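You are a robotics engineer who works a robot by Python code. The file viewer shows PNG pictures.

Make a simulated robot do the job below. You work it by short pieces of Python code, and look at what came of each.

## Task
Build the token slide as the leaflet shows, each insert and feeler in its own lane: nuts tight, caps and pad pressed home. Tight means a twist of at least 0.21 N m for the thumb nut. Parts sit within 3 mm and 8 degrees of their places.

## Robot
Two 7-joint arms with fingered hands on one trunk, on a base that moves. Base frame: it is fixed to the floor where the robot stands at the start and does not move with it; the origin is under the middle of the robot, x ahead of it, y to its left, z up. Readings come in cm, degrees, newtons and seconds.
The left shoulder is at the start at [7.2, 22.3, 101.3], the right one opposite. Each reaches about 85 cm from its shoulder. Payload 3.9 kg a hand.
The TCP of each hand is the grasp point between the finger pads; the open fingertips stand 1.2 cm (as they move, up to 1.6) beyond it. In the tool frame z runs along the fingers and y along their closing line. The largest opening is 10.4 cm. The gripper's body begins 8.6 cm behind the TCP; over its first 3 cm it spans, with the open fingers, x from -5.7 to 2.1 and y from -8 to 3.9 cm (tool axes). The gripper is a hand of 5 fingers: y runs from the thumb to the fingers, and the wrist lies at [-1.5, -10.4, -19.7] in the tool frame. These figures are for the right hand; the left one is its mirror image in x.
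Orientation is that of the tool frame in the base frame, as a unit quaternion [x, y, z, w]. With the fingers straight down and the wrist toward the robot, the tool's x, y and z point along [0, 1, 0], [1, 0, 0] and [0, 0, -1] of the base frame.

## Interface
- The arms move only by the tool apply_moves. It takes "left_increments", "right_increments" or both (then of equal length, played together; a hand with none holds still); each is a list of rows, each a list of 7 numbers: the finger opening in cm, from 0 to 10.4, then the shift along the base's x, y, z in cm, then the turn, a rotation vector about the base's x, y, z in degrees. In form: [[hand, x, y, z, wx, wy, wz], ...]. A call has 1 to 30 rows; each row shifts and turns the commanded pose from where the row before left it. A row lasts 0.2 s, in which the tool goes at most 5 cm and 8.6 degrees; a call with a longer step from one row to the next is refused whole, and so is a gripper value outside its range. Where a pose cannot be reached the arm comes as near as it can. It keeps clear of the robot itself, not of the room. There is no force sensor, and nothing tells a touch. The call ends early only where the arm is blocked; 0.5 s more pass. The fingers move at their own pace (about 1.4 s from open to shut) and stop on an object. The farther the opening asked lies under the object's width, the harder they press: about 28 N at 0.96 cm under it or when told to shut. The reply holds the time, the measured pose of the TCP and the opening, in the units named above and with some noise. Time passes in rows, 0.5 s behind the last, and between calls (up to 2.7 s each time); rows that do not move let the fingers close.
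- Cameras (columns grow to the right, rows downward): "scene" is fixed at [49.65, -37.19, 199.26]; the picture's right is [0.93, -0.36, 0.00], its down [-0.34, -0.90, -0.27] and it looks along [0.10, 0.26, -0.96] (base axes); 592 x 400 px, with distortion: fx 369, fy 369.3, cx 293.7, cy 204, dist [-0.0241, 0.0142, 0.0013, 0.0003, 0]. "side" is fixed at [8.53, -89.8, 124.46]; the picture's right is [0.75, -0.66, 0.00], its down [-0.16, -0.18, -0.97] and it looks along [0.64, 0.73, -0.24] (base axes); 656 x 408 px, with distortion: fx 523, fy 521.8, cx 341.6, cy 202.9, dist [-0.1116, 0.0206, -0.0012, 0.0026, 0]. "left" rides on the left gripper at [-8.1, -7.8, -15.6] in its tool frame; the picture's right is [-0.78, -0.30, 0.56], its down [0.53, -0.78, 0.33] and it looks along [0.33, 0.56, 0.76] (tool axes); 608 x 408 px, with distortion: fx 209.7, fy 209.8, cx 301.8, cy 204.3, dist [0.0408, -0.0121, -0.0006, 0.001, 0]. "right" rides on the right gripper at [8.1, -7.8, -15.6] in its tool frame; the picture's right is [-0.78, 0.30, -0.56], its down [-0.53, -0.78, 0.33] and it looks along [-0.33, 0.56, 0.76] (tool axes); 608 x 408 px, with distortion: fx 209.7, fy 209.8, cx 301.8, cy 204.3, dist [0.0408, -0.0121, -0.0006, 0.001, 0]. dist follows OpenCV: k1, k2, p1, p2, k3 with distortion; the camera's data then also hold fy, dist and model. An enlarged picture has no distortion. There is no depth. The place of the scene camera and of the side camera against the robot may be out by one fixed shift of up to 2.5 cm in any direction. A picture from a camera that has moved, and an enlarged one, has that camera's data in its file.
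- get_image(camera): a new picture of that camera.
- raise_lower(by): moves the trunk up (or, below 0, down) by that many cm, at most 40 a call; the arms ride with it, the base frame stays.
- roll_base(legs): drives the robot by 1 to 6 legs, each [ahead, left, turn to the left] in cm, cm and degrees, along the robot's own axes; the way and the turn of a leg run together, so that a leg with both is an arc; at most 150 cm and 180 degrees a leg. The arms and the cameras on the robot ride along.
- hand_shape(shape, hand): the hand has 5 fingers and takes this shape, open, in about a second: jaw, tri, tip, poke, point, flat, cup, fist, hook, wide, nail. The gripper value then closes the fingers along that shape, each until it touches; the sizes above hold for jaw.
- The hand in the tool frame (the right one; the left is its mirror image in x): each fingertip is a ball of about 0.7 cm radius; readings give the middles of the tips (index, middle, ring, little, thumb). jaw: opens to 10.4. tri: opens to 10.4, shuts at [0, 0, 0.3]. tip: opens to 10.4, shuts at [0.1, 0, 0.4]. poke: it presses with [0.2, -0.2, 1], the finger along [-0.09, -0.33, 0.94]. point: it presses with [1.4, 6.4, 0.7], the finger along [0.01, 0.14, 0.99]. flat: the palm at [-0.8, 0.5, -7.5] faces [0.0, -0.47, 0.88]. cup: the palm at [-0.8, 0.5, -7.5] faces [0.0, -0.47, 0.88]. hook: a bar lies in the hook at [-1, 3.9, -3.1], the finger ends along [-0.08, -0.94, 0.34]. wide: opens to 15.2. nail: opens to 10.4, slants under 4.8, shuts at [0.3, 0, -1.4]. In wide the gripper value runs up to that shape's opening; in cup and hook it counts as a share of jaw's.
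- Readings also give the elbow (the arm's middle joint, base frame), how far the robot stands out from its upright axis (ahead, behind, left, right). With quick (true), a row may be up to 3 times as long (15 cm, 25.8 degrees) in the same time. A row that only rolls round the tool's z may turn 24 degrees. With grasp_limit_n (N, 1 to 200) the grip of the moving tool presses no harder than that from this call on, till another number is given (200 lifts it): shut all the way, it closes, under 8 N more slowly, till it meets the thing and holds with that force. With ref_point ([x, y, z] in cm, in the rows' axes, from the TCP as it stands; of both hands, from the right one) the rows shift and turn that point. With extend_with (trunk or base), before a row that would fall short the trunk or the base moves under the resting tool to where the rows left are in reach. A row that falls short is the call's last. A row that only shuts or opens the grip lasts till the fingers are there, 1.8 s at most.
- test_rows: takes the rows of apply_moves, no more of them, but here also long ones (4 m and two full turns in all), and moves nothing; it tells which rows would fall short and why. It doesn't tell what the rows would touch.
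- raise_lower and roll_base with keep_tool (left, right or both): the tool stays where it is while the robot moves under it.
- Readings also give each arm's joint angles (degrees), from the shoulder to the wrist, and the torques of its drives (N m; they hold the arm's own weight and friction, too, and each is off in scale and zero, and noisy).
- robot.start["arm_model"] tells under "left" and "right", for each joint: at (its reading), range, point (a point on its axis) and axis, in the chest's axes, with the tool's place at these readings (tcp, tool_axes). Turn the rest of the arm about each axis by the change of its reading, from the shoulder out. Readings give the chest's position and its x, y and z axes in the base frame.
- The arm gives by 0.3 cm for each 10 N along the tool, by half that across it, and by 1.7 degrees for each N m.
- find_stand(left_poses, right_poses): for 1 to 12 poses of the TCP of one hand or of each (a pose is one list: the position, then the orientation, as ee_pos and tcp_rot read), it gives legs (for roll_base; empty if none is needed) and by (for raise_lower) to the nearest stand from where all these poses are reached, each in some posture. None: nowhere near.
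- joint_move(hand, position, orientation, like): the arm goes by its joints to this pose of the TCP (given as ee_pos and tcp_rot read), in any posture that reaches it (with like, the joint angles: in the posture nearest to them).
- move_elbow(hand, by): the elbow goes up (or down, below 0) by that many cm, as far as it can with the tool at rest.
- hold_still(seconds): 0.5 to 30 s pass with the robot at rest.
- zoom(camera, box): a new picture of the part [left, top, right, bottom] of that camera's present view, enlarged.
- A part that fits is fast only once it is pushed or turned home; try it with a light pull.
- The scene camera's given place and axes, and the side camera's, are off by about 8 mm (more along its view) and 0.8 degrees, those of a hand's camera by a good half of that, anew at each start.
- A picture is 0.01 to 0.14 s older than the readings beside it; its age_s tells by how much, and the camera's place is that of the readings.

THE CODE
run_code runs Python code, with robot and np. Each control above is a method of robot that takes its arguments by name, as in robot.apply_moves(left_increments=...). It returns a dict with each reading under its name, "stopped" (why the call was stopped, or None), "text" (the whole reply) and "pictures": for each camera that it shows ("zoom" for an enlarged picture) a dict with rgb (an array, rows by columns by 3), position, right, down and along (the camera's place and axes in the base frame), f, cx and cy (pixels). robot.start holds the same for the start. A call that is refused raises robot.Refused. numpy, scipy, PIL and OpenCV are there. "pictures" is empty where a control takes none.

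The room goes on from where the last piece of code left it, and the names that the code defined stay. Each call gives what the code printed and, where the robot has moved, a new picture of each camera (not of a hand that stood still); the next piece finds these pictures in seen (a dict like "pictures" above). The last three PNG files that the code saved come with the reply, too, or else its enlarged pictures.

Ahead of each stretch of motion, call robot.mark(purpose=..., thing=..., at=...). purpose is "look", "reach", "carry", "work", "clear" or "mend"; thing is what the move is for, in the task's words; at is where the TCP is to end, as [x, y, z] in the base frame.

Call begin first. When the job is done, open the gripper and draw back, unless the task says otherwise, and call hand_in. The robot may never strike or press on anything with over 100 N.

Request:
begin()

```text
The code runs in /workdir/runs/start0.
clock: 0.0
left_ee_pos: [46.12, 5.59, 116.5]
left_tcp_rot: [0.706, 0.708, 0.003, -0.001]
left_grip_width: 10.35
left_shape: jaw
left_fingertips: [[-0.55, 5.74, 0.31], [1.1, 5.88, 0.43], [2.81, 5.98, 0.01], [4.27, 5.66, -1.94], [-0.02, -5.94, 0.21]]
left_joint angles: [136.3, 20.4, -61.8, 93.2, 86.7, -117.0, 71.0]
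left_joint torques: [10.32, 0.46, 4.45, -4.33, -0.72, 0.37, -0.26]
left_elbow: [32.75, 32.01, 119.26]
right_ee_pos: [36.07, -29.41, 124.9]
right_tcp_rot: [0.708, 0.706, -0.001, 0.001]
right_grip_width: 10.37
right_shape: jaw
right_fingertips: [[0.57, 5.78, 0.3], [-1.06, 5.87, 0.33], [-2.83, 5.91, -0.04], [-4.28, 5.63, -1.96], [0.03, -5.92, 0.15]]
right_joint angles: [170.5, 53.4, -86.1, 90.8, -70.4, 117.0, -137.3]
right_joint torques: [6.35, -7.47, 3.31, -2.67, -0.52, -0.55, 0.08]
right_elbow: [15.04, -47.26, 120.87]
trunk travel left (down, up): [-14.2, 24.9]
robot x, y, heading: [0.16, 0.16, 0.1]
stands out: [53.7, 42.4, 39.3, 54.4]
chest position: [5.43, -0.1, 102.34]
chest axes: [[0.9712, 0.0003, -0.2382], [0.0, 1.0, 0.0011], [0.2382, -0.0011, 0.9712]]
at 0 s; pictures: scene, right, left, side
```

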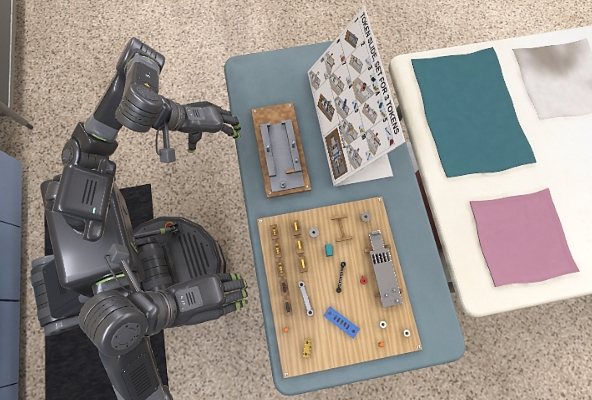

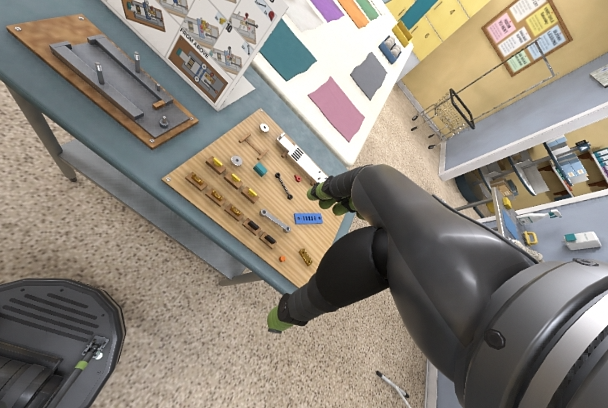

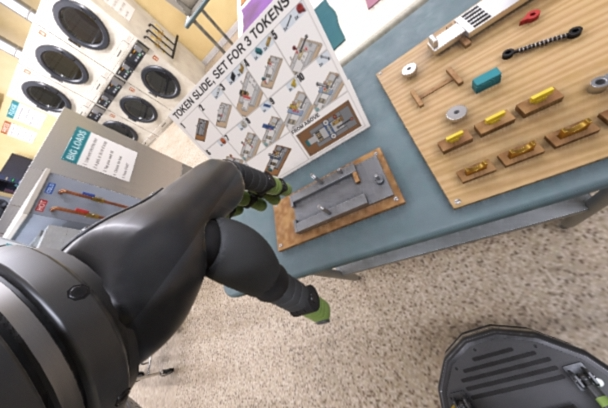

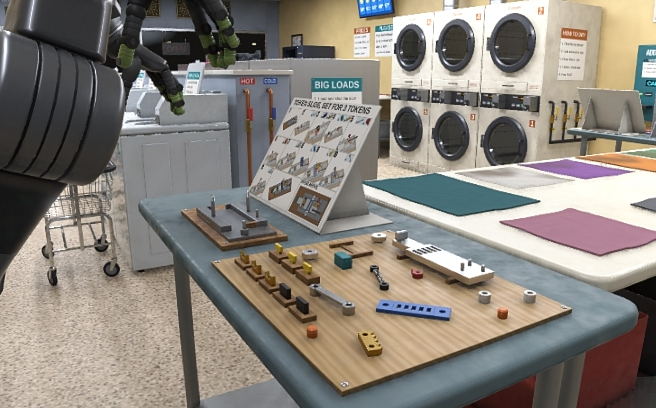

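```python
from PIL import Image
import cv2, os
print(os.getcwd())
print(robot.start.keys())
print(robot.start['arm_model'])
def save(p,name):
    Image.fromarray(np.asarray(p['rgb']).astype('uint8')).save(name)
z=robot.zoom(camera='side',box=[240,90,390,240]); p=z['pictures']['zoom']; print(p['rgb'].shape,{k:v for k,v in p.items() if k!='rgb'}); save(p,'a.png')
z=robot.zoom(camera='left',box=[170,0,380,190]); p=z['pictures']['zoom']; print(p['rgb'].shape); save(p,'b.png')
z=robot.zoom(camera='scene',box=[295,0,415,195]); p=z['pictures']['zoom']; print(p['rgb'].shape); save(p,'c.png')
```

```text
/workdir/runs/start0
dict_keys(['stopped', 'text', 'clock', 'left_ee_pos', 'left_tcp_rot', 'left_grip_width', 'left_shape', 'left_fingertips', 'left_joint angles', 'left_joint torques', 'left_elbow', 'right_ee_pos', 'right_tcp_rot', 'right_grip_width', 'right_shape', 'right_fingertips', 'right_joint angles', 'right_joint torques', 'right_elbow', 'trunk travel left (down, up)', 'robot x, y, heading', 'stands out', 'chest position', 'chest axes', 'pictures', 'arm_model'])
{'left': {'at': [136.26, 20.35, -61.81, 93.23, 86.66, -116.96, 70.97], 'range': [[-66.0, 170.0], [-23.0, 147.0], [-147.0, 147.0], [2.0, 144.0], [-164.0, 164.0], [-115.0, 115.0], [-172.0, 172.0]], 'point': [[2.02, 15.47, -0.53], [2.02, 22.42, -0.53], [8.26, 25.84, 6.25], [22.52, 32.18, 23.16], [22.07, 24.61, 29.5], [18.44, 7.26, 39.92], [22.78, 7.28, 36.54]], 'axis': [[-0.0003, -1.0, 0.0011], [-0.7364, 0.0009, 0.6766], [-0.6345, -0.3484, -0.69], [0.76, -0.4437, -0.4748], [0.1763, 0.844, -0.5065], [-0.5802, -0.3266, -0.7461], [-0.7887, -0.0035, 0.6148]], 'slides': [False, False, False, False, False, False, False], 'tcp': [33.66, 5.83, 23.58], 'tool_axes': [[-0.0031, 1.0, 0.0017], [0.9656, 0.0026, 0.2599], [0.2599,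 0.0024, -0.9656]]}, 'right': {'at': [170.46, 53.45, -86.05, 90.84, -70.41, 116.99, -137.3], 'range': [[-66.0, 170.0], [-23.0, 147.0], [-147.0, 147.0], [2.0, 144.0], [-164.0, 164.0], [-115.0, 115.0], [-172.0, 172.0]], 'point': [[2.01, -15.24, -0.49], [2.01, -22.19, -0.49], [2.86, -30.08, 5.31], [4.95, -47.3, 20.45], [5.58, -43.01, 29.33], [6.56, -30.54, 45.65], [10.89, -30.56, 42.26]], 'axis': [[-0.0003, -1.0, 0.0011], [0.9893, -0.0004, -0.1458], [0.0866, -0.8027, 0.5901], [-0.995, -0.0406, 0.0908], [0.0477, 0.6067, 0.7935], [-0.4159, 0.7344, -0.5364], [0.7876, -0.004, -0.6161]], 'slides': [False, False, False, False, False, False, False], 'tcp': [21.75, -29.13, 29.29], 'tool_axes': [[0.0027, 1.0, -0.0031], [0.9661, -0.0018, 0.2582], [0.2582, -0.0037, -0.9661]]}}
(412, 656, 3) {'position': array([  8.53, -89.8 , 124.46]), 'right': array([ 0.7502, -0.6612,  0.    ]), 'down': array([-0.1609, -0.1826, -0.9699]), 'along': array([ 0.6413,  0.7277, -0.2434]), 'f': 1419.2, 'cx': 401.5, 'cy': 309.8, 'age_s': 0.132}
(410, 608, 3)
(399, 592, 3)
at 0 s; pictures: a.png, b.png, c.png
```

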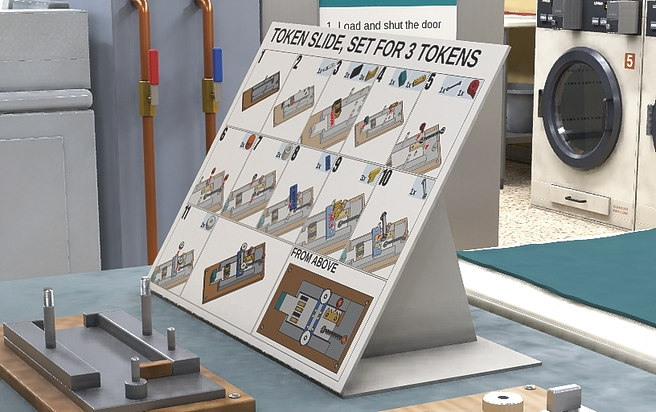

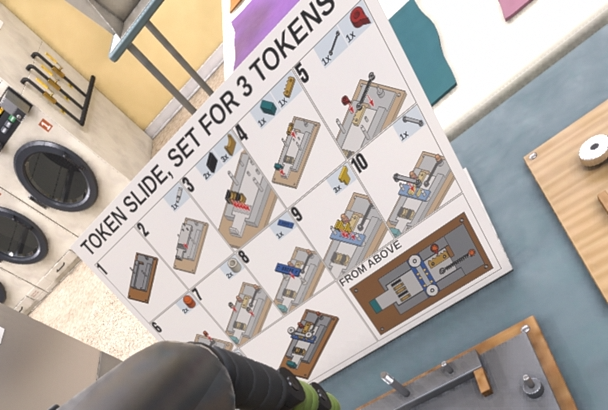

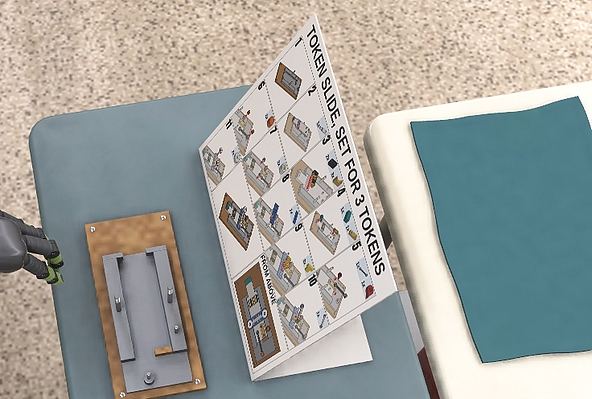

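```python
def Z(cam,box,name=None):
    z=robot.zoom(camera=cam,box=[int(b) for b in box]); p=z['pictures']['zoom']
    if name: save(p,name)
    return p
def ray(p,u,v):
    d=np.array(p['along'])+np.array(p['right'])*(u-p['cx'])/p['f']+np.array(p['down'])*(v-p['cy'])/p['f']
    return d/np.linalg.norm(d)
def proj(p,X):
    X=np.asarray(X,float)-np.array(p['position'])
    z=X@np.array(p['along'])
    return np.stack([p['cx']+p['f']*(X@np.array(p['right']))/z,p['cy']+p['f']*(X@np.array(p['down']))/z],-1)
def hit(p,u,v,z):
    d=ray(p,u,v);o=np.array(p['position']);return o+d*(z-o[2])/d[2]
def tri(obs):
    A=np.zeros((3,3));b=np.zeros(3)
    for p,u,v in obs:
        d=ray(p,u,v);M=np.eye(3)-np.outer(d,d);A+=M;b+=M@np.array(p['position'])
    X=np.linalg.solve(A,b)
    return X,[np.round(proj(p,X)-[u,v],1) for p,u,v in obs]
Z('side',[270,100,380,168],'a.png')
Z('side',[245,135,355,203],'b.png')
Z('side',[260,170,370,238],'c.png')
print({k:(v if k!='rgb' else 0) for k,v in robot.start['pictures']['left'].items()})
```

```text
{'position': array([ 38.28,  -2.63, 131.92]), 'right': array([-0.2918, -0.7741, -0.5618]), 'down': array([-0.7766,  0.5347, -0.3333]), 'along': array([ 0.5585,  0.339 , -0.7572]), 'f': 209.7, 'cx': 301.8, 'cy': 204.3, 'fy': 209.8, 'dist': array([ 0.0408, -0.0121, -0.0006,  0.001 ,  0.    ]), 'model': 'radial', 'age_s': 0.107, 'rgb': 0}
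at 0 s; pictures: a.png, b.png, c.png
```

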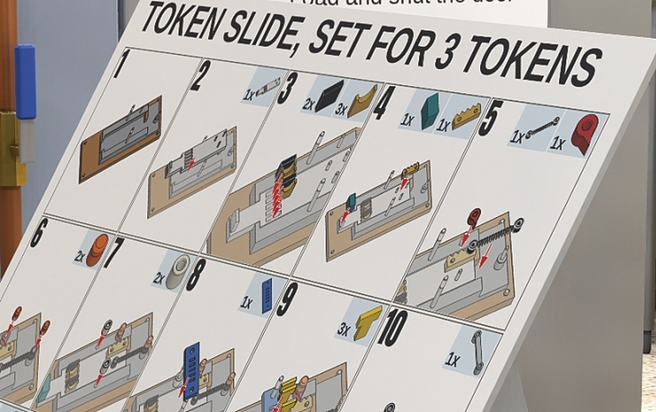

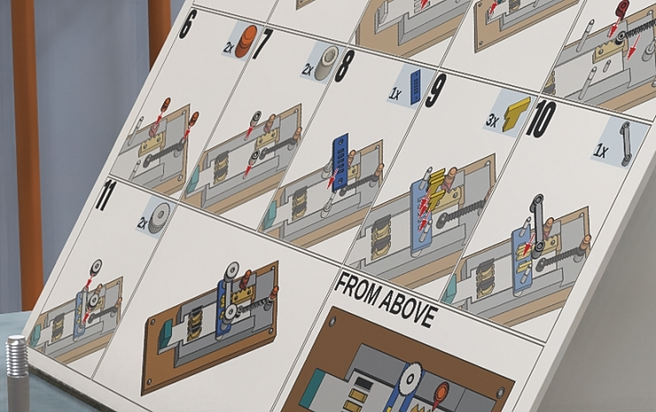

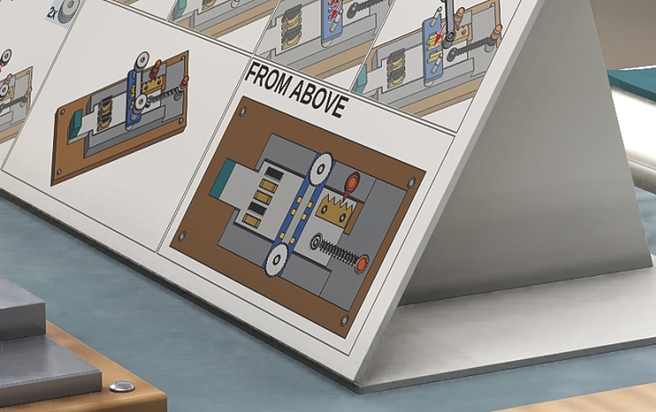

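```python
ps=Z('side',[240,90,390,240]); pc=Z('scene',[295,0,415,195])
C=[]
for a,b in zip([(273,22),(510,46),(340,395),(146,282)],[(316,14),(398,291),(252,381),(197,152)]):
    X,e=tri([(ps,*a),(pc,*b)]);print(X.round(2),e);C.append(X)
C=np.array(C)
print(np.linalg.norm(C[1]-C[0]),np.linalg.norm(C[3]-C[0]))
```

```text
[ 96.32  29.99 117.69] [array([-2., -0.]), array([1.4, 0.3])]
[ 89.19 -10.64 117.42] [array([-4.1,  0.5]), array([2.6, 0.9])]
[74.38 -7.59 91.24] [array([-2.3,  0. ]), array([1.1, 0.3])]
[81.13 32.11 92.38] [array([-3.8, -0.2]), array([2.2, 0.5])]
41.246233488754974 29.59551732758158
at 0 s; pictures: 008_zoom.png, 009_zoom.png
```

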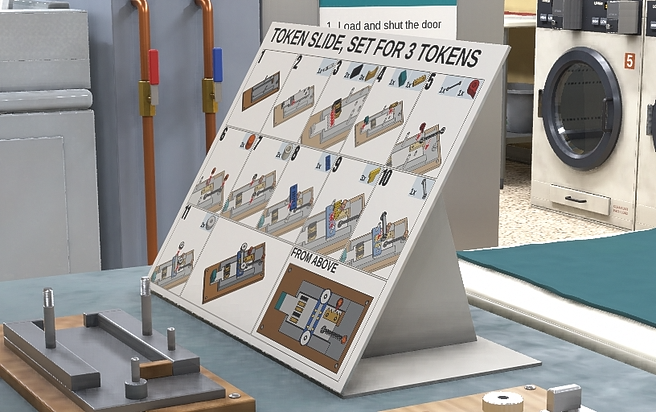

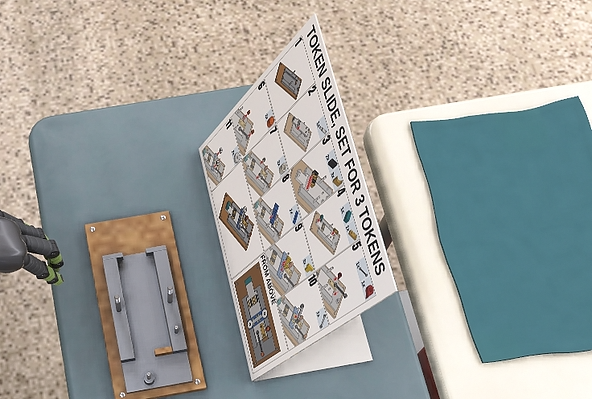

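```python
RAW={}
def raw(cam):
    p=robot.get_image(camera=cam)['pictures'][cam]; RAW[cam]=p; return p
def projraw(p,X):
    X=np.atleast_2d(np.asarray(X,float))-np.array(p['position'])
    z=X@np.array(p['along']); x=X@np.array(p['right'])/z; y=X@np.array(p['down'])/z
    k1,k2,p1,p2,k3=p.get('dist',[0]*5); r2=x*x+y*y; rad=1+k1*r2+k2*r2**2+k3*r2**3
    xd=x*rad+2*p1*x*y+p2*(r2+2*x*x); yd=y*rad+p1*(r2+2*y*y)+2*p2*x*y
    return np.stack([p['cx']+p['f']*xd,p['cy']+p.get('fy',p['f'])*yd],-1)
def rect(cam,o,ex,ey,w,h,s,p=None):
    o=np.array(o,float);ex=np.array(ex,float);ey=np.array(ey,float)
    if p is None:
        pr=RAW[cam]
        q=projraw(pr,[o,o+ex*w,o+ey*h,o+ex*w+ey*h])
        H,W=pr['rgb'].shape[:2]
        box=[max(0,q[:,0].min()-2),max(0,q[:,1].min()-2),min(W,q[:,0].max()+2),min(H,q[:,1].max()+2)]
        p=Z(cam,box)
    U,V=np.meshgrid(np.arange(int(w*s))/s,np.arange(int(h*s))/s)
    X=o+U[...,None]*ex+V[...,None]*ey
    q=proj(p,X).astype('float32')
    return cv2.remap(np.asarray(p['rgb']).astype('uint8'),q[...,0],q[...,1],cv2.INTER_CUBIC)
for c in ['side','scene','left','right']: raw(c)
ex=(C[1]-C[0]+C[2]-C[3]);ex/=np.linalg.norm(ex);ey=(C[3]-C[0]+C[2]-C[1]);ey/=np.linalg.norm(ey)
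LE=(C[0],ex,ey)
def panel(cam,u,v,w,h,s): return rect(cam,C[0]+ex*u+ey*v,ex,ey,w,h,s)
im=np.hstack([panel('side',u,3,14,10,45) for u in (0,14,28)]); Image.fromarray(im).save('a.png')
im=np.hstack([panel('side',u,12,14,10,45) for u in (0,14,28)]); Image.fromarray(im).save('b.png')
im=np.hstack([panel('side',u,20,14,10,45) for u in (0,14,28)]); Image.fromarray(im).save('c.png')
```

```text
at 0 s; pictures: a.png, b.png, c.png
```

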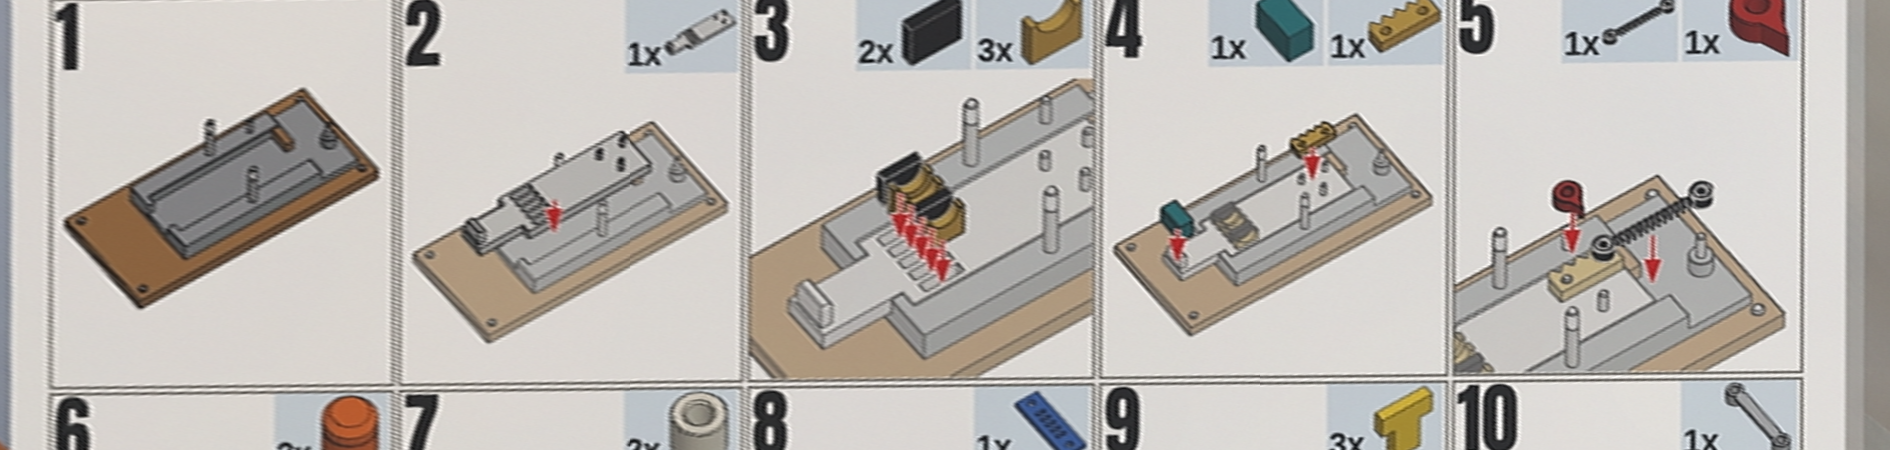

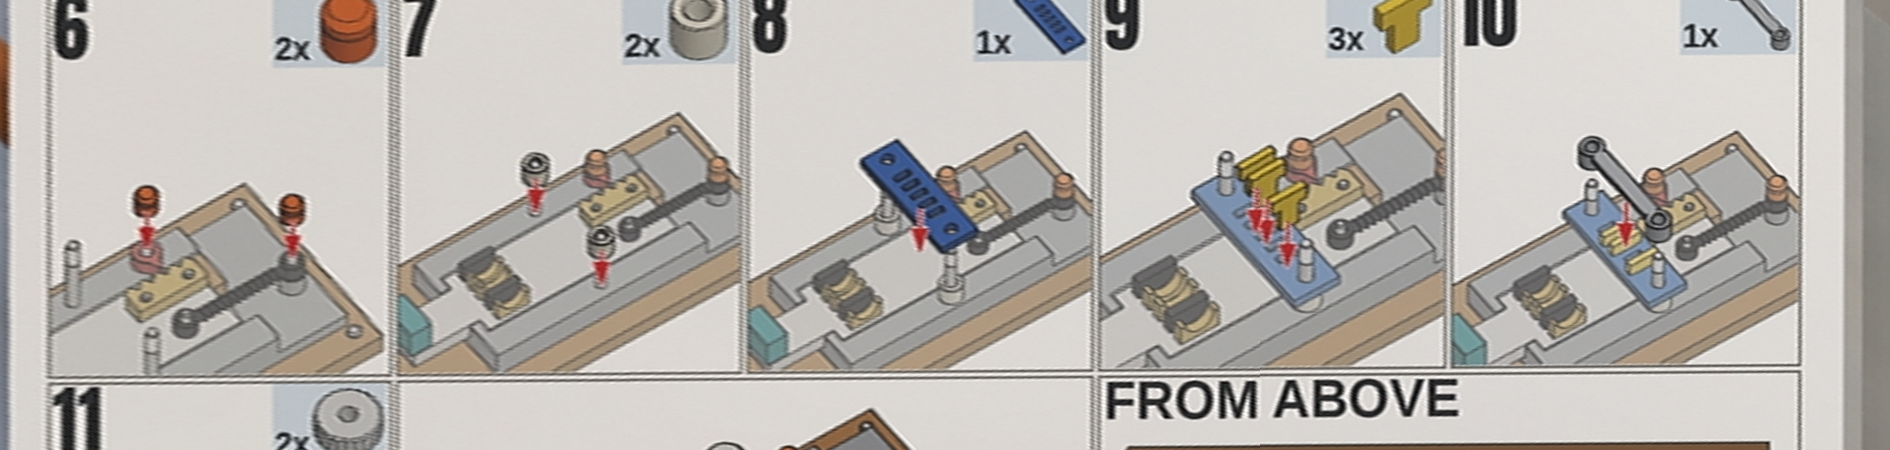

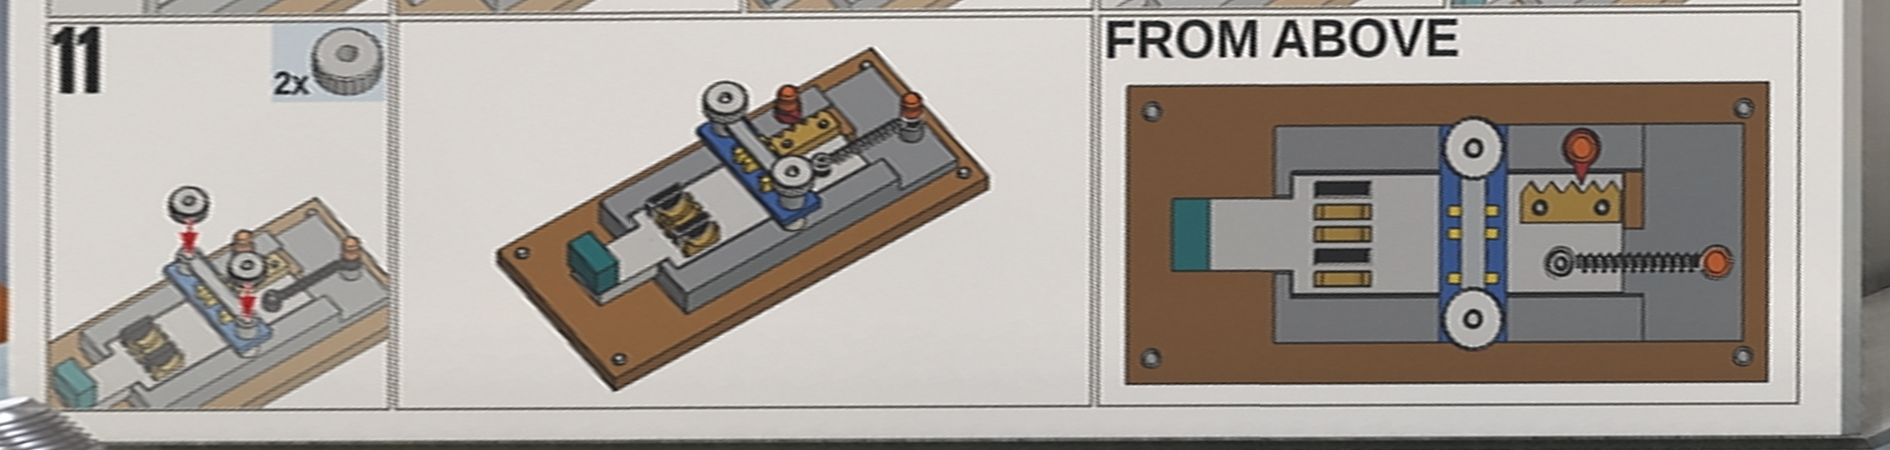

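```python
Image.fromarray(panel('side',24,21.5,16,7.5,90)).save('a.png')
Z('scene',[250,190,430,385],'b.png')
Z('side',[200,220,580,400],'c.png')
```

```text
at 0 s; pictures: a.png, b.png, c.png
```

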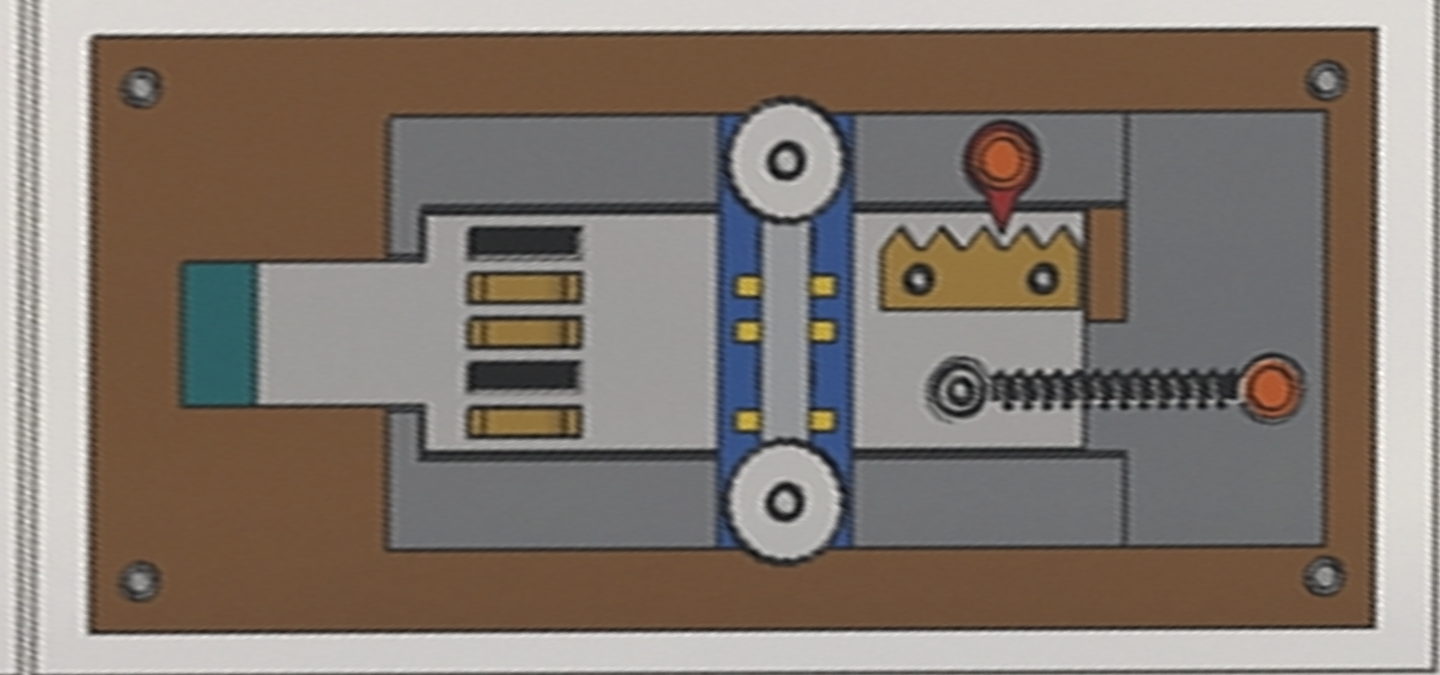

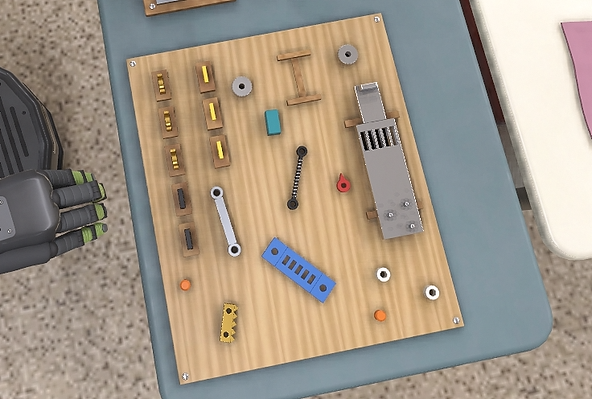

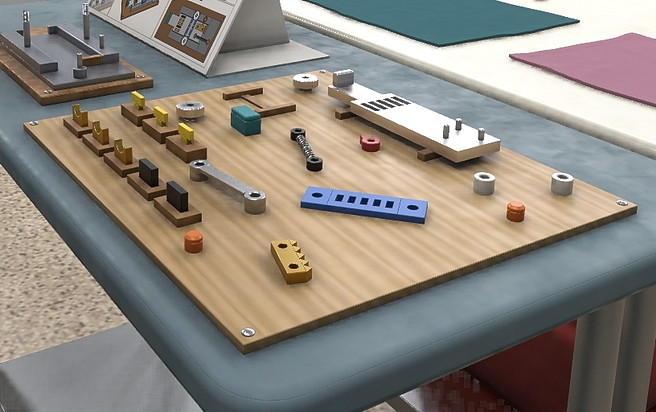

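```python
Z('side',[225,240,335,308],'a.png')
Z('side',[270,275,390,365],'b.png')
Z('side',[385,225,500,297],'c.png')
```

```text
at 0 s; pictures: a.png, b.png, c.png
```

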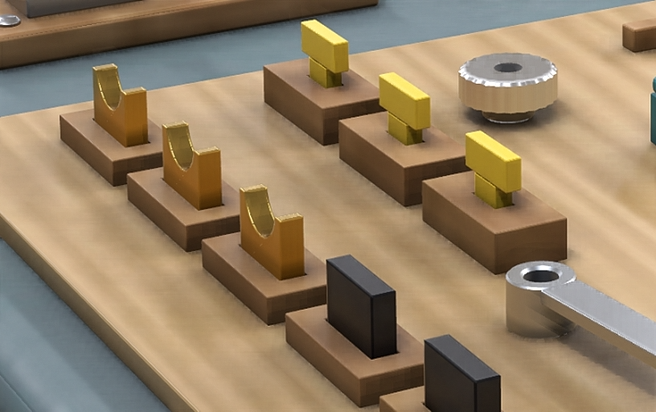

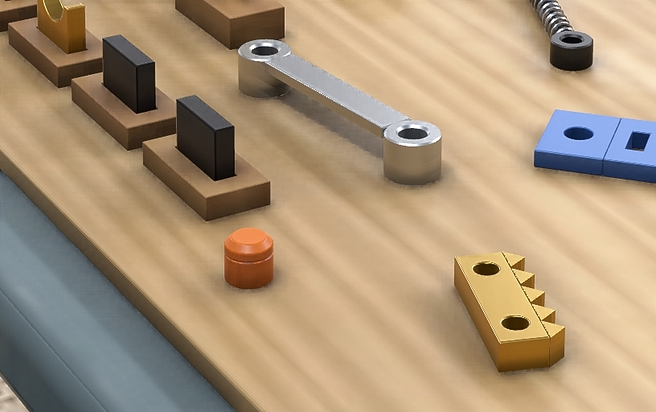

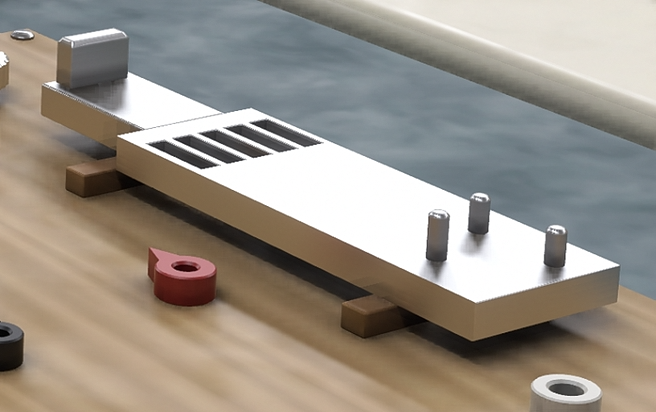

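```python
Z('side',[178,185,290,255],'a.png')
Z('side',[320,228,430,296],'b.png')
Z('side',[430,260,545,332],'c.png')
```

```text
at 0 s; pictures: a.png, b.png, c.png
```

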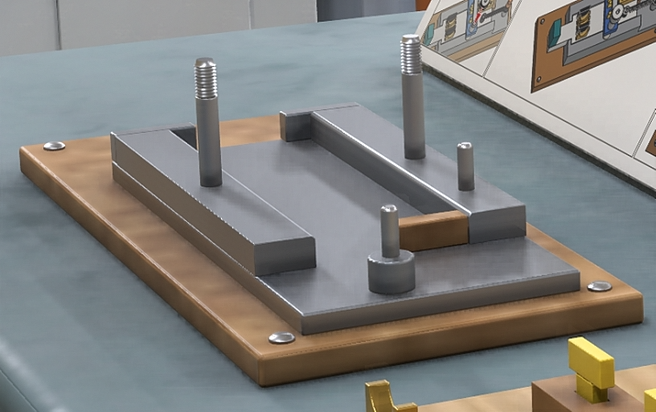

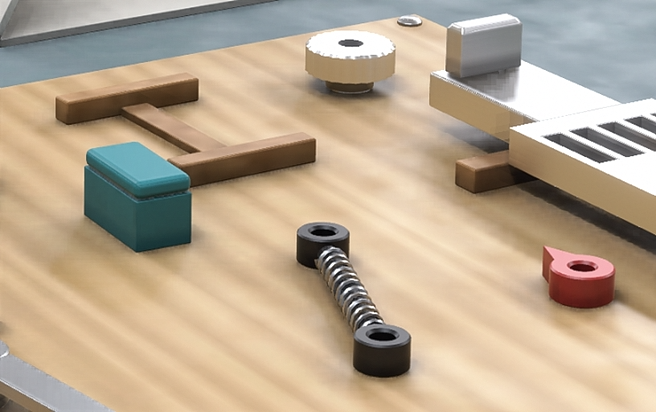

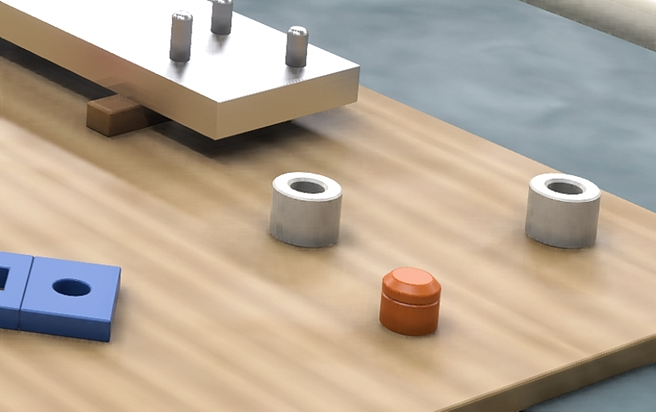

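```python
pa=Z('scene',[250,190,430,385]); pb=Z('side',[200,220,580,400])
for a,b in [((132,63),(33,124)),((377,19),(326,72)),((456,320),(623,203)),((185,376),(248,332))]:
    X,e=tri([(pa,*a),(pb,*b)]);print(X.round(2),e)
p1=Z('scene',[295-60,95,295+30,205],'a.png')
p2=Z('left',[265,140,415,255],'b.png')
p3=Z('right',[0,5,205,155],'c.png')
```

```text
[49.3  -9.86 91.74] [array([0.4, 0. ]), array([-0.5, -0. ])]
[ 86.13 -16.83  91.51] [array([3.5, 1.3]), array([-4.3,  0.3])]
[ 78.47 -59.16  91.1 ] [array([3.4, 2.4]), array([-6.2,  0.8])]
[ 41.79 -52.29  91.24] [array([1.2, 0.4]), array([-2.5,  0.1])]
at 0 s; pictures: a.png, b.png, c.png
```

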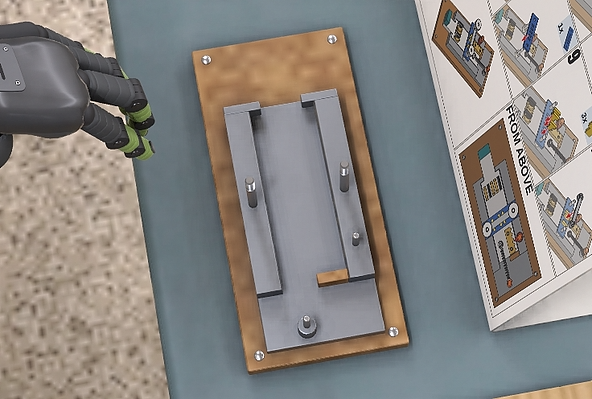

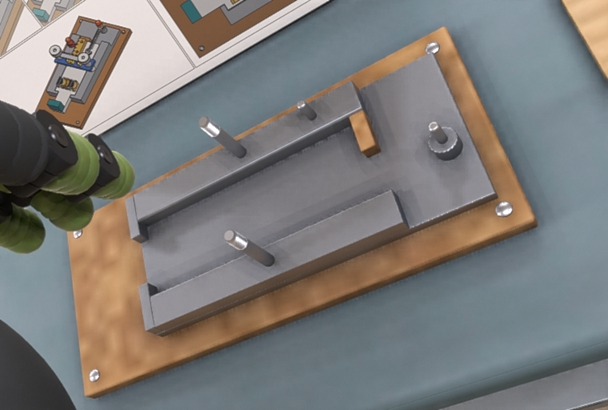

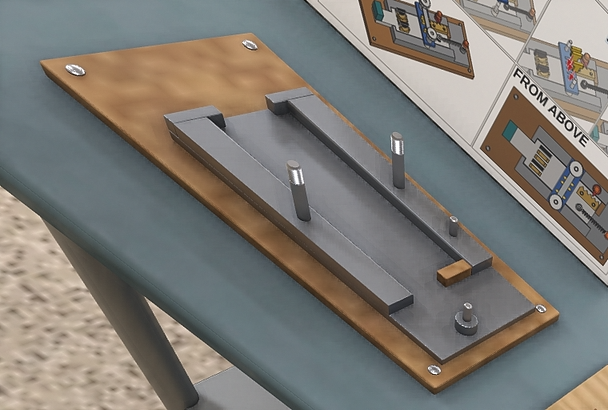

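```python
for i in range(4):
    r=robot.get_image(camera='right'); p=r['pictures']['right']
    print(list(r.keys()) if i==0 else '', p['position'],p['along'],p['right'])
print(r['text'])
th=np.radians(-10.4)
EX=np.array([np.cos(th),np.sin(th),0]);EY=np.array([-np.sin(th),np.cos(th),0])
o=np.array([86.13,-16.83,92.0])
# top view: picture right = -EY, picture down = -EX
tiles=[[rect('scene',o+EY*(2-24*j)+EX*(2-21*i),-EY,-EX,24,21,30) for j in range(2)] for i in range(2)]
Image.fromarray(np.vstack([np.hstack(t) for t in tiles])).save('a.png')
```

```text
['stopped', 'text', 'taken', 'pictures'] [ 28.27 -21.15 140.5 ] [ 0.5547 -0.3365 -0.761 ] [ 0.2949 -0.7757  0.558 ]
 [ 28.27 -21.15 140.5 ] [ 0.5547 -0.3365 -0.761 ] [ 0.2949 -0.7757  0.558 ]
 [ 28.27 -21.15 140.5 ] [ 0.5547 -0.3365 -0.761 ] [ 0.2949 -0.7757  0.558 ]
 [ 28.27 -21.15 140.5 ] [ 0.5547 -0.3365 -0.761 ] [ 0.2949 -0.7757  0.558 ]
taken
at 0 s; pictures: a.png
```

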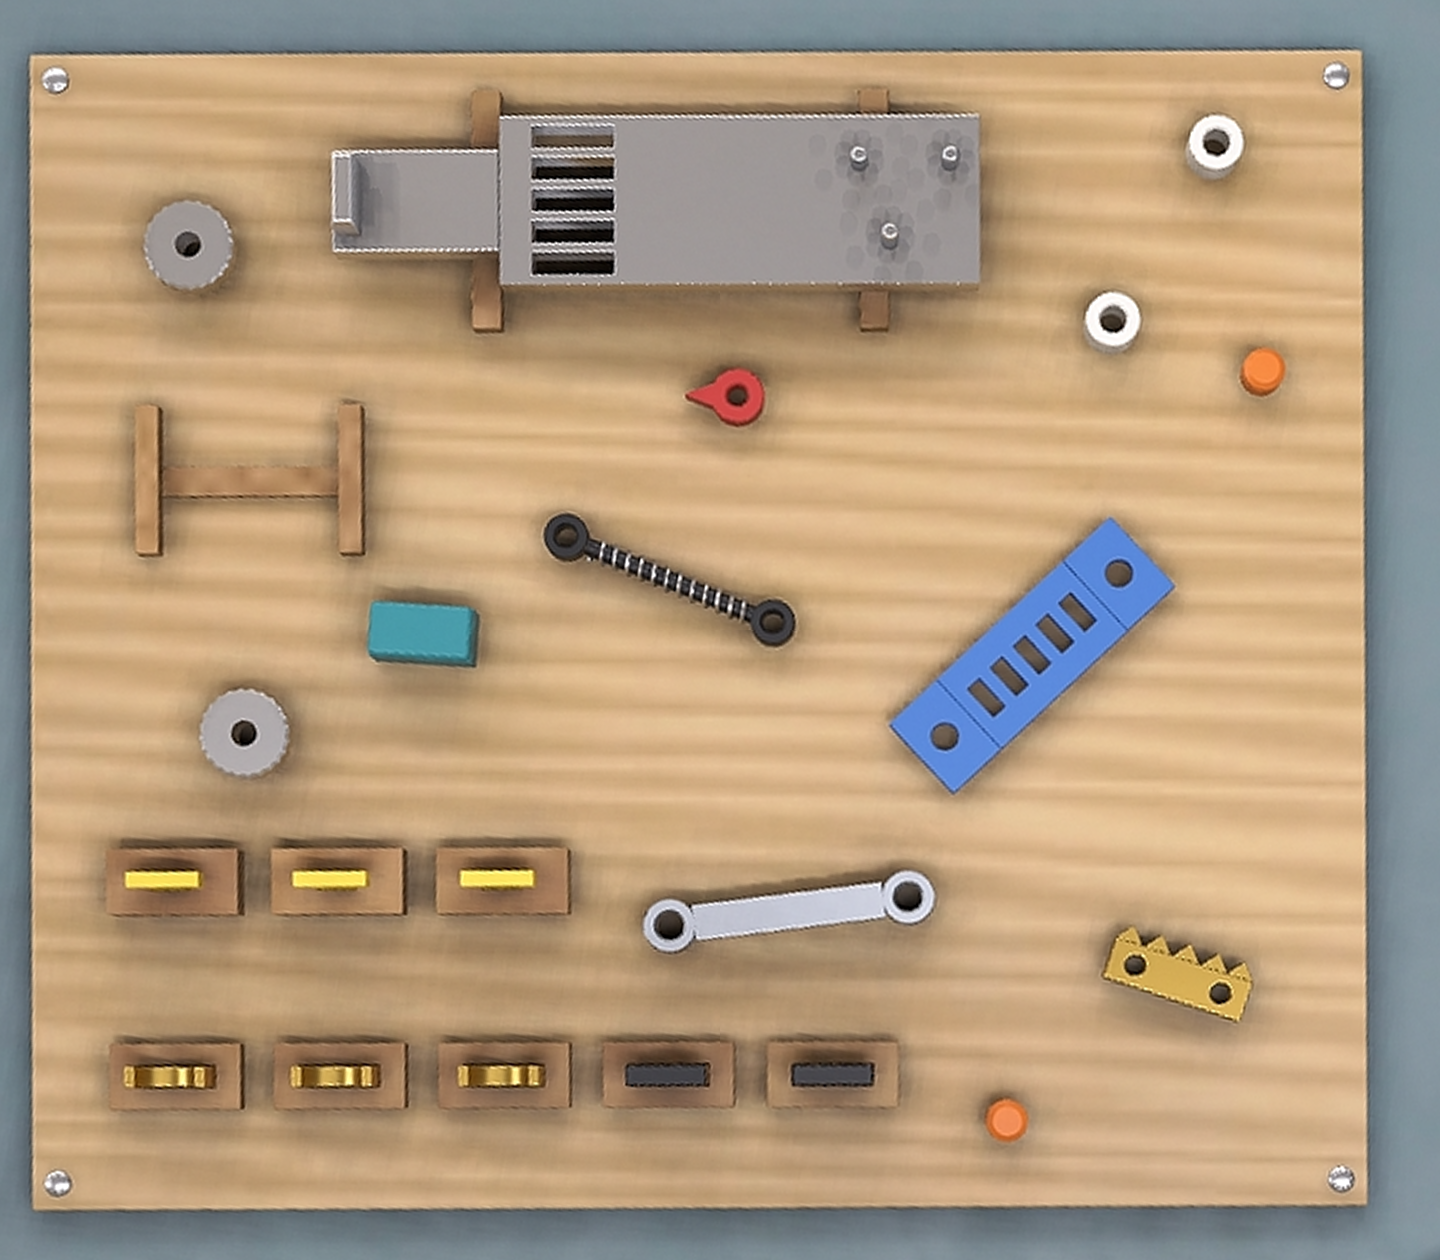

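```python
from scipy.spatial.transform import Rotation as Rot
from scipy.optimize import least_squares
import scipy.sparse as sp
np.set_printoptions(suppress=True,linewidth=170,precision=3)
CAL={c:np.zeros(7) for c in ['scene','side','left','right']}  # d(3) w(3) fscale
PN={}   # per pose noise of hand cameras
def axes(p): return np.array([p['right'],p['down'],p['along']],float).T
def orth(M):
    U,_,Vt=np.linalg.svd(M);return U@Vt
def pkey(cam,p): return (cam,)+tuple(np.round(np.r_[p['position'],p['along'],p['right']],4))
TCPC={'right':None,'left':None}
for c,s in (('right',1),('left',-1)):
    Rc=orth(np.array([[-.78,.30*s,-.56*s],[-.53*s,-.78,.33],[-.33*s,.56,.76]]).T) if s==1 else orth(np.array([[-.78,-.30,.56],[.53,-.78,.33],[.33,.56,.76]]).T)
    TCPC[c]=-Rc.T@np.array([8.1*s,-7.8,-15.6])
def campose(cam,R0,t0,cal,pn=None):
    R=R0;t=t0
    if pn is not None:
        T=t0+R0@TCPC[cam]; dR=Rot.from_rotvec(pn[3:]).as_matrix()
        t=T+dR@(t0-T)+pn[:3]; R=dR@R0
    return R@Rot.from_rotvec(cal[3:6]).as_matrix(), t+R@cal[:3]
def fix(p,usepn=True):
    n=p['nom']; cam=p['cam']
    R,t=campose(cam,n['R'],n['t'],CAL[cam],PN.get(p['key']) if usepn else None)
    p['right'],p['down'],p['along']=R.T; p['position']=t; p['f']=n['f']*(1+CAL[cam][6])
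    if 'fy' in n: p['fy']=n['fy']*(1+CAL[cam][6])
    return p
def wrap(cam,p):
    p=dict(p); p['cam']=cam; p['key']=pkey(cam,p)
    p['nom']={'R':orth(axes(p)),'t':np.array(p['position'],float),'f':p['f']}
    if 'fy' in p: p['nom']['fy']=p['fy']
    return fix(p)
def Z(cam,box,name=None):
    z=robot.zoom(camera=cam,box=[int(round(b)) for b in box]); p=wrap(cam,z['pictures']['zoom'])
    if name: save(p,name)
    return p
def raw(cam):
    p=wrap(cam,robot.get_image(camera=cam)['pictures'][cam]); RAW[cam]=p; return p
OBS={}; LM={}
def addobs(name,p,u,v,sig=None):
    n=p['nom']
    OBS[(name,p['key'])]=dict(cam=p['cam'],R=n['R'],t=n['t'],x=(u-p['cx'])/n['f'],y=(v-p['cy'])/n['f'],s=(sig or 1.0)/n['f'],key=p['key'],name=name)
def BA(verbose=True,extra=None):
    obs=list(OBS.values()); names=sorted({o['name'] for o in obs}); cams=list(CAL)
    keys=sorted({o['key'] for o in obs if o['cam'] in('left','right')})
    allk=sorted({o['key'] for o in obs}); ki={k:i for i,k in enumerate(allk)}
    k0={o['key']:o for o in obs}
    li=np.array([names.index(o['name']) for o in obs]); pi=np.array([ki[o['key']] for o in obs])
    xy=np.array([[o['x'],o['y']] for o in obs]); sg=np.array([o['s'] for o in obs])
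    x0=np.r_[np.concatenate([CAL[c] for c in cams]),np.concatenate([PN.get(k,np.zeros(6)) for k in keys]),np.concatenate([LM[n] for n in names])]
    nk=len(keys); o1=28+6*nk
    pri=np.r_[np.concatenate([[1.5,1.5,1.5,.012,.012,.012,.001] if c in('scene','side') else [.3,.3,.3,.006,.006,.006,.001] for c in cams]),np.tile([PSIG[0]]*3+[PSIG[1]]*3,nk)]
    def res(x):
        cal={c:x[7*i:7*i+7] for i,c in enumerate(cams)}; pn={k:x[28+6*i:34+6*i] for i,k in enumerate(keys)}
        Rs=[];ts=[];fs=[]
        for k in allk:
            o=k0[k];R,t=campose(o['cam'],o['R'],o['t'],cal[o['cam']],pn.get(k));Rs.append(R);ts.append(t);fs.append(1+cal[o['cam']][6])
        Rs=np.array(Rs);ts=np.array(ts);fs=np.array(fs)
        L=x[o1:].reshape(-1,3)
        Xc=np.einsum('nij,ni->nj',Rs[pi],L[li]-ts[pi])
        r=(Xc[:,:2]/Xc[:,2:]*fs[pi,None]-xy)/sg[:,None]
        r=r/np.sqrt(np.sqrt(1+(r**2).sum(1,keepdims=True)/4))
        e=extra(dict(zip(names,L)),cal) if extra else []
        return np.r_[r.ravel(),x[:o1]/pri,e]
    s=least_squares(res,x0,x_scale='jac',method='lm' if len(x0)<600 else 'trf',max_nfev=40*len(x0))
    x=s.x
    for i,c in enumerate(cams): CAL[c]=x[7*i:7*i+7].copy()
    for i,k in enumerate(keys): PN[k]=x[28+6*i:34+6*i].copy()
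    for i,n in enumerate(names): LM[n]=x[o1+3*i:o1+3*i+3].copy()
    for c in RAW: fix(RAW[c])
    r=s.fun[:2*len(obs)].reshape(-1,2)
    if verbose:
        for c in cams: print(c,CAL[c][:3],np.degrees(CAL[c][3:6]),round(CAL[c][6],4))
        print('rms',np.sqrt((r**2).mean()),len(obs))
        for o,rr in zip(obs,r):
            if np.linalg.norm(rr)>2.2: print('  bad',o['name'],o['cam'],rr)
    return s
PSIG=[0.04,0.0025]
for c in CAL: raw(c)
pa=Z('scene',[250,190,430,385]); pb=Z('side',[200,220,580,400])
p1=Z('scene',[235,95,325,205]);p2=Z('left',[265,140,415,255]);p3=Z('right',[0,5,205,155]);p4=Z('side',[178,185,290,255])
D={'B1':((132,63),(33,124)),'B2':((377,19),(326,72)),'B3':((456,320),(623,203)),'B4':((185,376),(248,332)),
'nut1':((242,86),(190,107)),'nut2':((348,54),(306,77)),'sp1':((383,274),(484,176)),'sp2':((432,292),(562,177)),'cap1':((185,285),(193,234)),'cap2':((380,315),(516,205)),
'pawl':((343,185),(371,141)),'eye1':((302,151),(298,131)),'eye2':((293,204),(315,159)),'bar1':((216,192),(199,163)),'bar2':((234,250),(255,195)),
'bl1':((275,251),(318,195)),'bl2':((323,288),(413,208)),'rk1':((229,311),(283,246)),'rk2':((226,334),(296,268))}
for n,(a,b) in D.items():
    LM[n]=tri([(pa,*a),(pb,*b)])[0]; addobs(n,pa,*a); addobs(n,pb,*b)
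D={'S1':((206,60),(94,375),(76,70),(54,146)),'S2':((331,39),None,(250,44),None),'S3':((393,331),(432,48),(540,309),(599,286)),'S4':((259,355),(504,209),(434,370),(281,338)),
'postN':((250,181),(229,235),(293,163),(204,60)),'postF':((344,166),(204,121),(396,135),(410,37)),'pinP':((356,235),(301,104),(453,218),(464,144)),'pinS':((307,318),(433,126),(467,306),(388,207))}
for n,vs in D.items():
    ob=[(p,*v) for p,v in zip((p1,p2,p3,p4),vs) if v]
    LM[n]=tri(ob)[0]
    for o_ in ob: addobs(n,*o_,sig=1.3)
BA()
for n in LM: print(n,LM[n])
Z('right',[155,100,345,295],'a.png');Z('left',[370,0,608,215],'b.png')
```

```text
scene [ 0.316  0.127 -0.985] [-0.261  0.396 -0.012] -0.0001
side [0.791 0.129 0.514] [-0.268  0.024 -0.51 ] 0.0001
left [ 0.228  0.225 -0.058] [-0.113  0.235  0.332] -0.0
right [ 0.063 -0.278 -0.007] [ 0.348 -0.085  0.143] -0.0
rms 0.29833156912892794 68
B1 [ 49.992 -10.698  91.061]
B2 [ 87.113 -17.623  90.969]
B3 [ 79.086 -60.182  91.239]
B4 [ 42.25  -53.498  91.381]
nut1 [ 63.753 -19.923  92.321]
nut2 [ 80.126 -21.124  92.621]
sp1 [ 72.    -51.019  92.633]
sp2 [ 77.224 -55.487  92.563]
cap1 [ 46.3   -42.688  92.506]
cap2 [ 69.499 -55.72   92.416]
pawl [ 71.911 -38.22   91.961]
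eye1 [ 68.327 -31.718  91.962]
eye2 [ 64.229 -38.071  92.133]
bar1 [ 54.763 -32.728  92.608]
bar2 [ 54.223 -40.859  92.602]
bl1 [ 59.495 -43.03   91.77 ]
bl2 [ 63.729 -49.823  91.774]
rk1 [ 50.662 -47.945  92.151]
rk2 [ 49.338 -50.608  91.995]
S1 [60.851 24.577 91.437]
S2 [72.218 22.461 91.634]
S3 [67.208 -5.606 91.508]
S4 [55.737 -3.576 91.536]
postN [59.858  8.942 98.168]
postF [67.708  7.486 98.153]
pinP [66.82   2.414 95.124]
pinS [60.324 -3.044 95.128]
at 0 s; pictures: a.png, b.png
```

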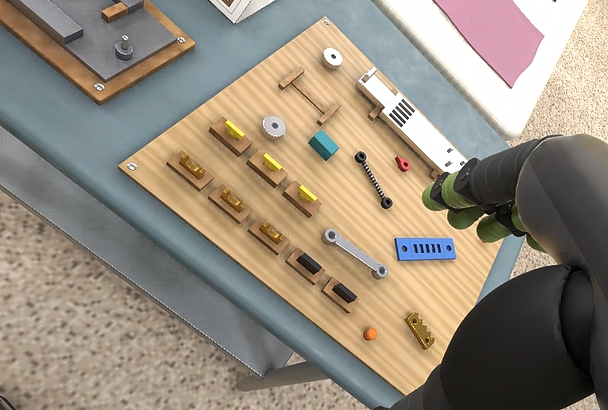

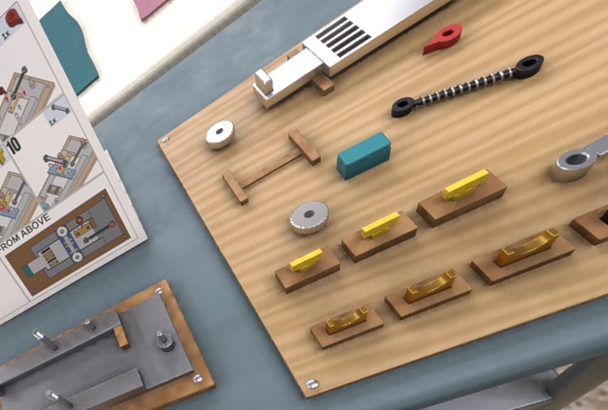

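```python
from PIL import ImageDraw
pr=Z('right',[155,100,345,295]);pl=Z('left',[370,0,608,215])
for n,v in {'B1':(132,167),'B2':(326,22),'nut1':(273,125),'nut2':(332,57),'cap1':(370,332),'pawl':(405,165),'eye1':(360,156),'eye2':(387,201),'bar1':(330,233),'bar2':(382,270),'bl1':(405,248),'bl2':(448,248),'rk1':(414,321),'rk2':(425,341)}.items(): addobs(n,pr,*v,sig=1.2)
for n,v in {'B1':(313,384),'B2':(165,139),'nut1':(309,214),'nut2':(220,132),'pawl':(449,34),'eye1':(403,105),'eye2':(530,64),'bar1':(575,159)}.items(): addobs(n,pl,*v,sig=1.5)
BA()
def zoomat(cam,X,fac=6):
    pr=RAW[cam];H,W=pr['rgb'].shape[:2];q=projraw(pr,X)[0]
    w,h=W/fac/2,H/fac/2
    if not(0<q[0]<W and 0<q[1]<H) or (np.array(X)-pr['position'])@pr['along']<=0: return None
    u=min(max(q[0],w),W-w);v=min(max(q[1],h),H-h)
    return Z(cam,[u-w,v-h,u+w,v+h])
TP={}
def tiles(names,cams,size=3.2,s=50,name='a.png'):
    rows=[]
    for c in cams:
        row=[]
        for n in names:
            X=LM[n];p=zoomat(c,X);N=int(size*s)
            if p is None: row.append(np.zeros((N,N,3),'uint8'));continue
            TP[(n,c)]=(p,X.copy(),size,s)
            im=rect(c,X+EY*size/2+EX*size/2,-EY,-EX,size,size,s,p=p).copy()
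            m=N//2
            for a in (-1,1):
                cv2.line(im,(m+a*4,m),(m+a*N,m),(0,255,0),1);cv2.line(im,(m,m+a*4),(m,m+a*N),(0,255,0),1)
            cv2.putText(im,n,(2,12),0,.45,(255,0,255),1)
            row.append(im)
        rows.append(np.hstack(row))
    Image.fromarray(np.vstack(rows)).save(name)
tiles(['B1','B2','B3','B4','S1','S2','S3','S4'],list(CAL),size=2.0,s=90,name='a.png')
tiles(['nut1','nut2','sp1','sp2','cap1','cap2','pawl','eye1'],list(CAL),size=3.0,s=60,name='b.png')
tiles(['eye2','bar1','bar2','bl1','bl2','postN','postF','pinP','pinS'],list(CAL),size=2.0,s=90,name='c.png')
```

```text
scene [ 0.353  0.249 -0.686] [-0.19   0.401 -0.096] -0.0
side [0.94  0.366 0.754] [-0.175 -0.059 -0.486] 0.0001
left [ 0.246  0.231 -0.006] [-0.098  0.238  0.35 ] 0.0
right [ 0.102 -0.277 -0.079] [ 0.309 -0.05   0.128] -0.0
rms 0.37831881716634236 90
at 0 s; pictures: a.png, b.png, c.png
```

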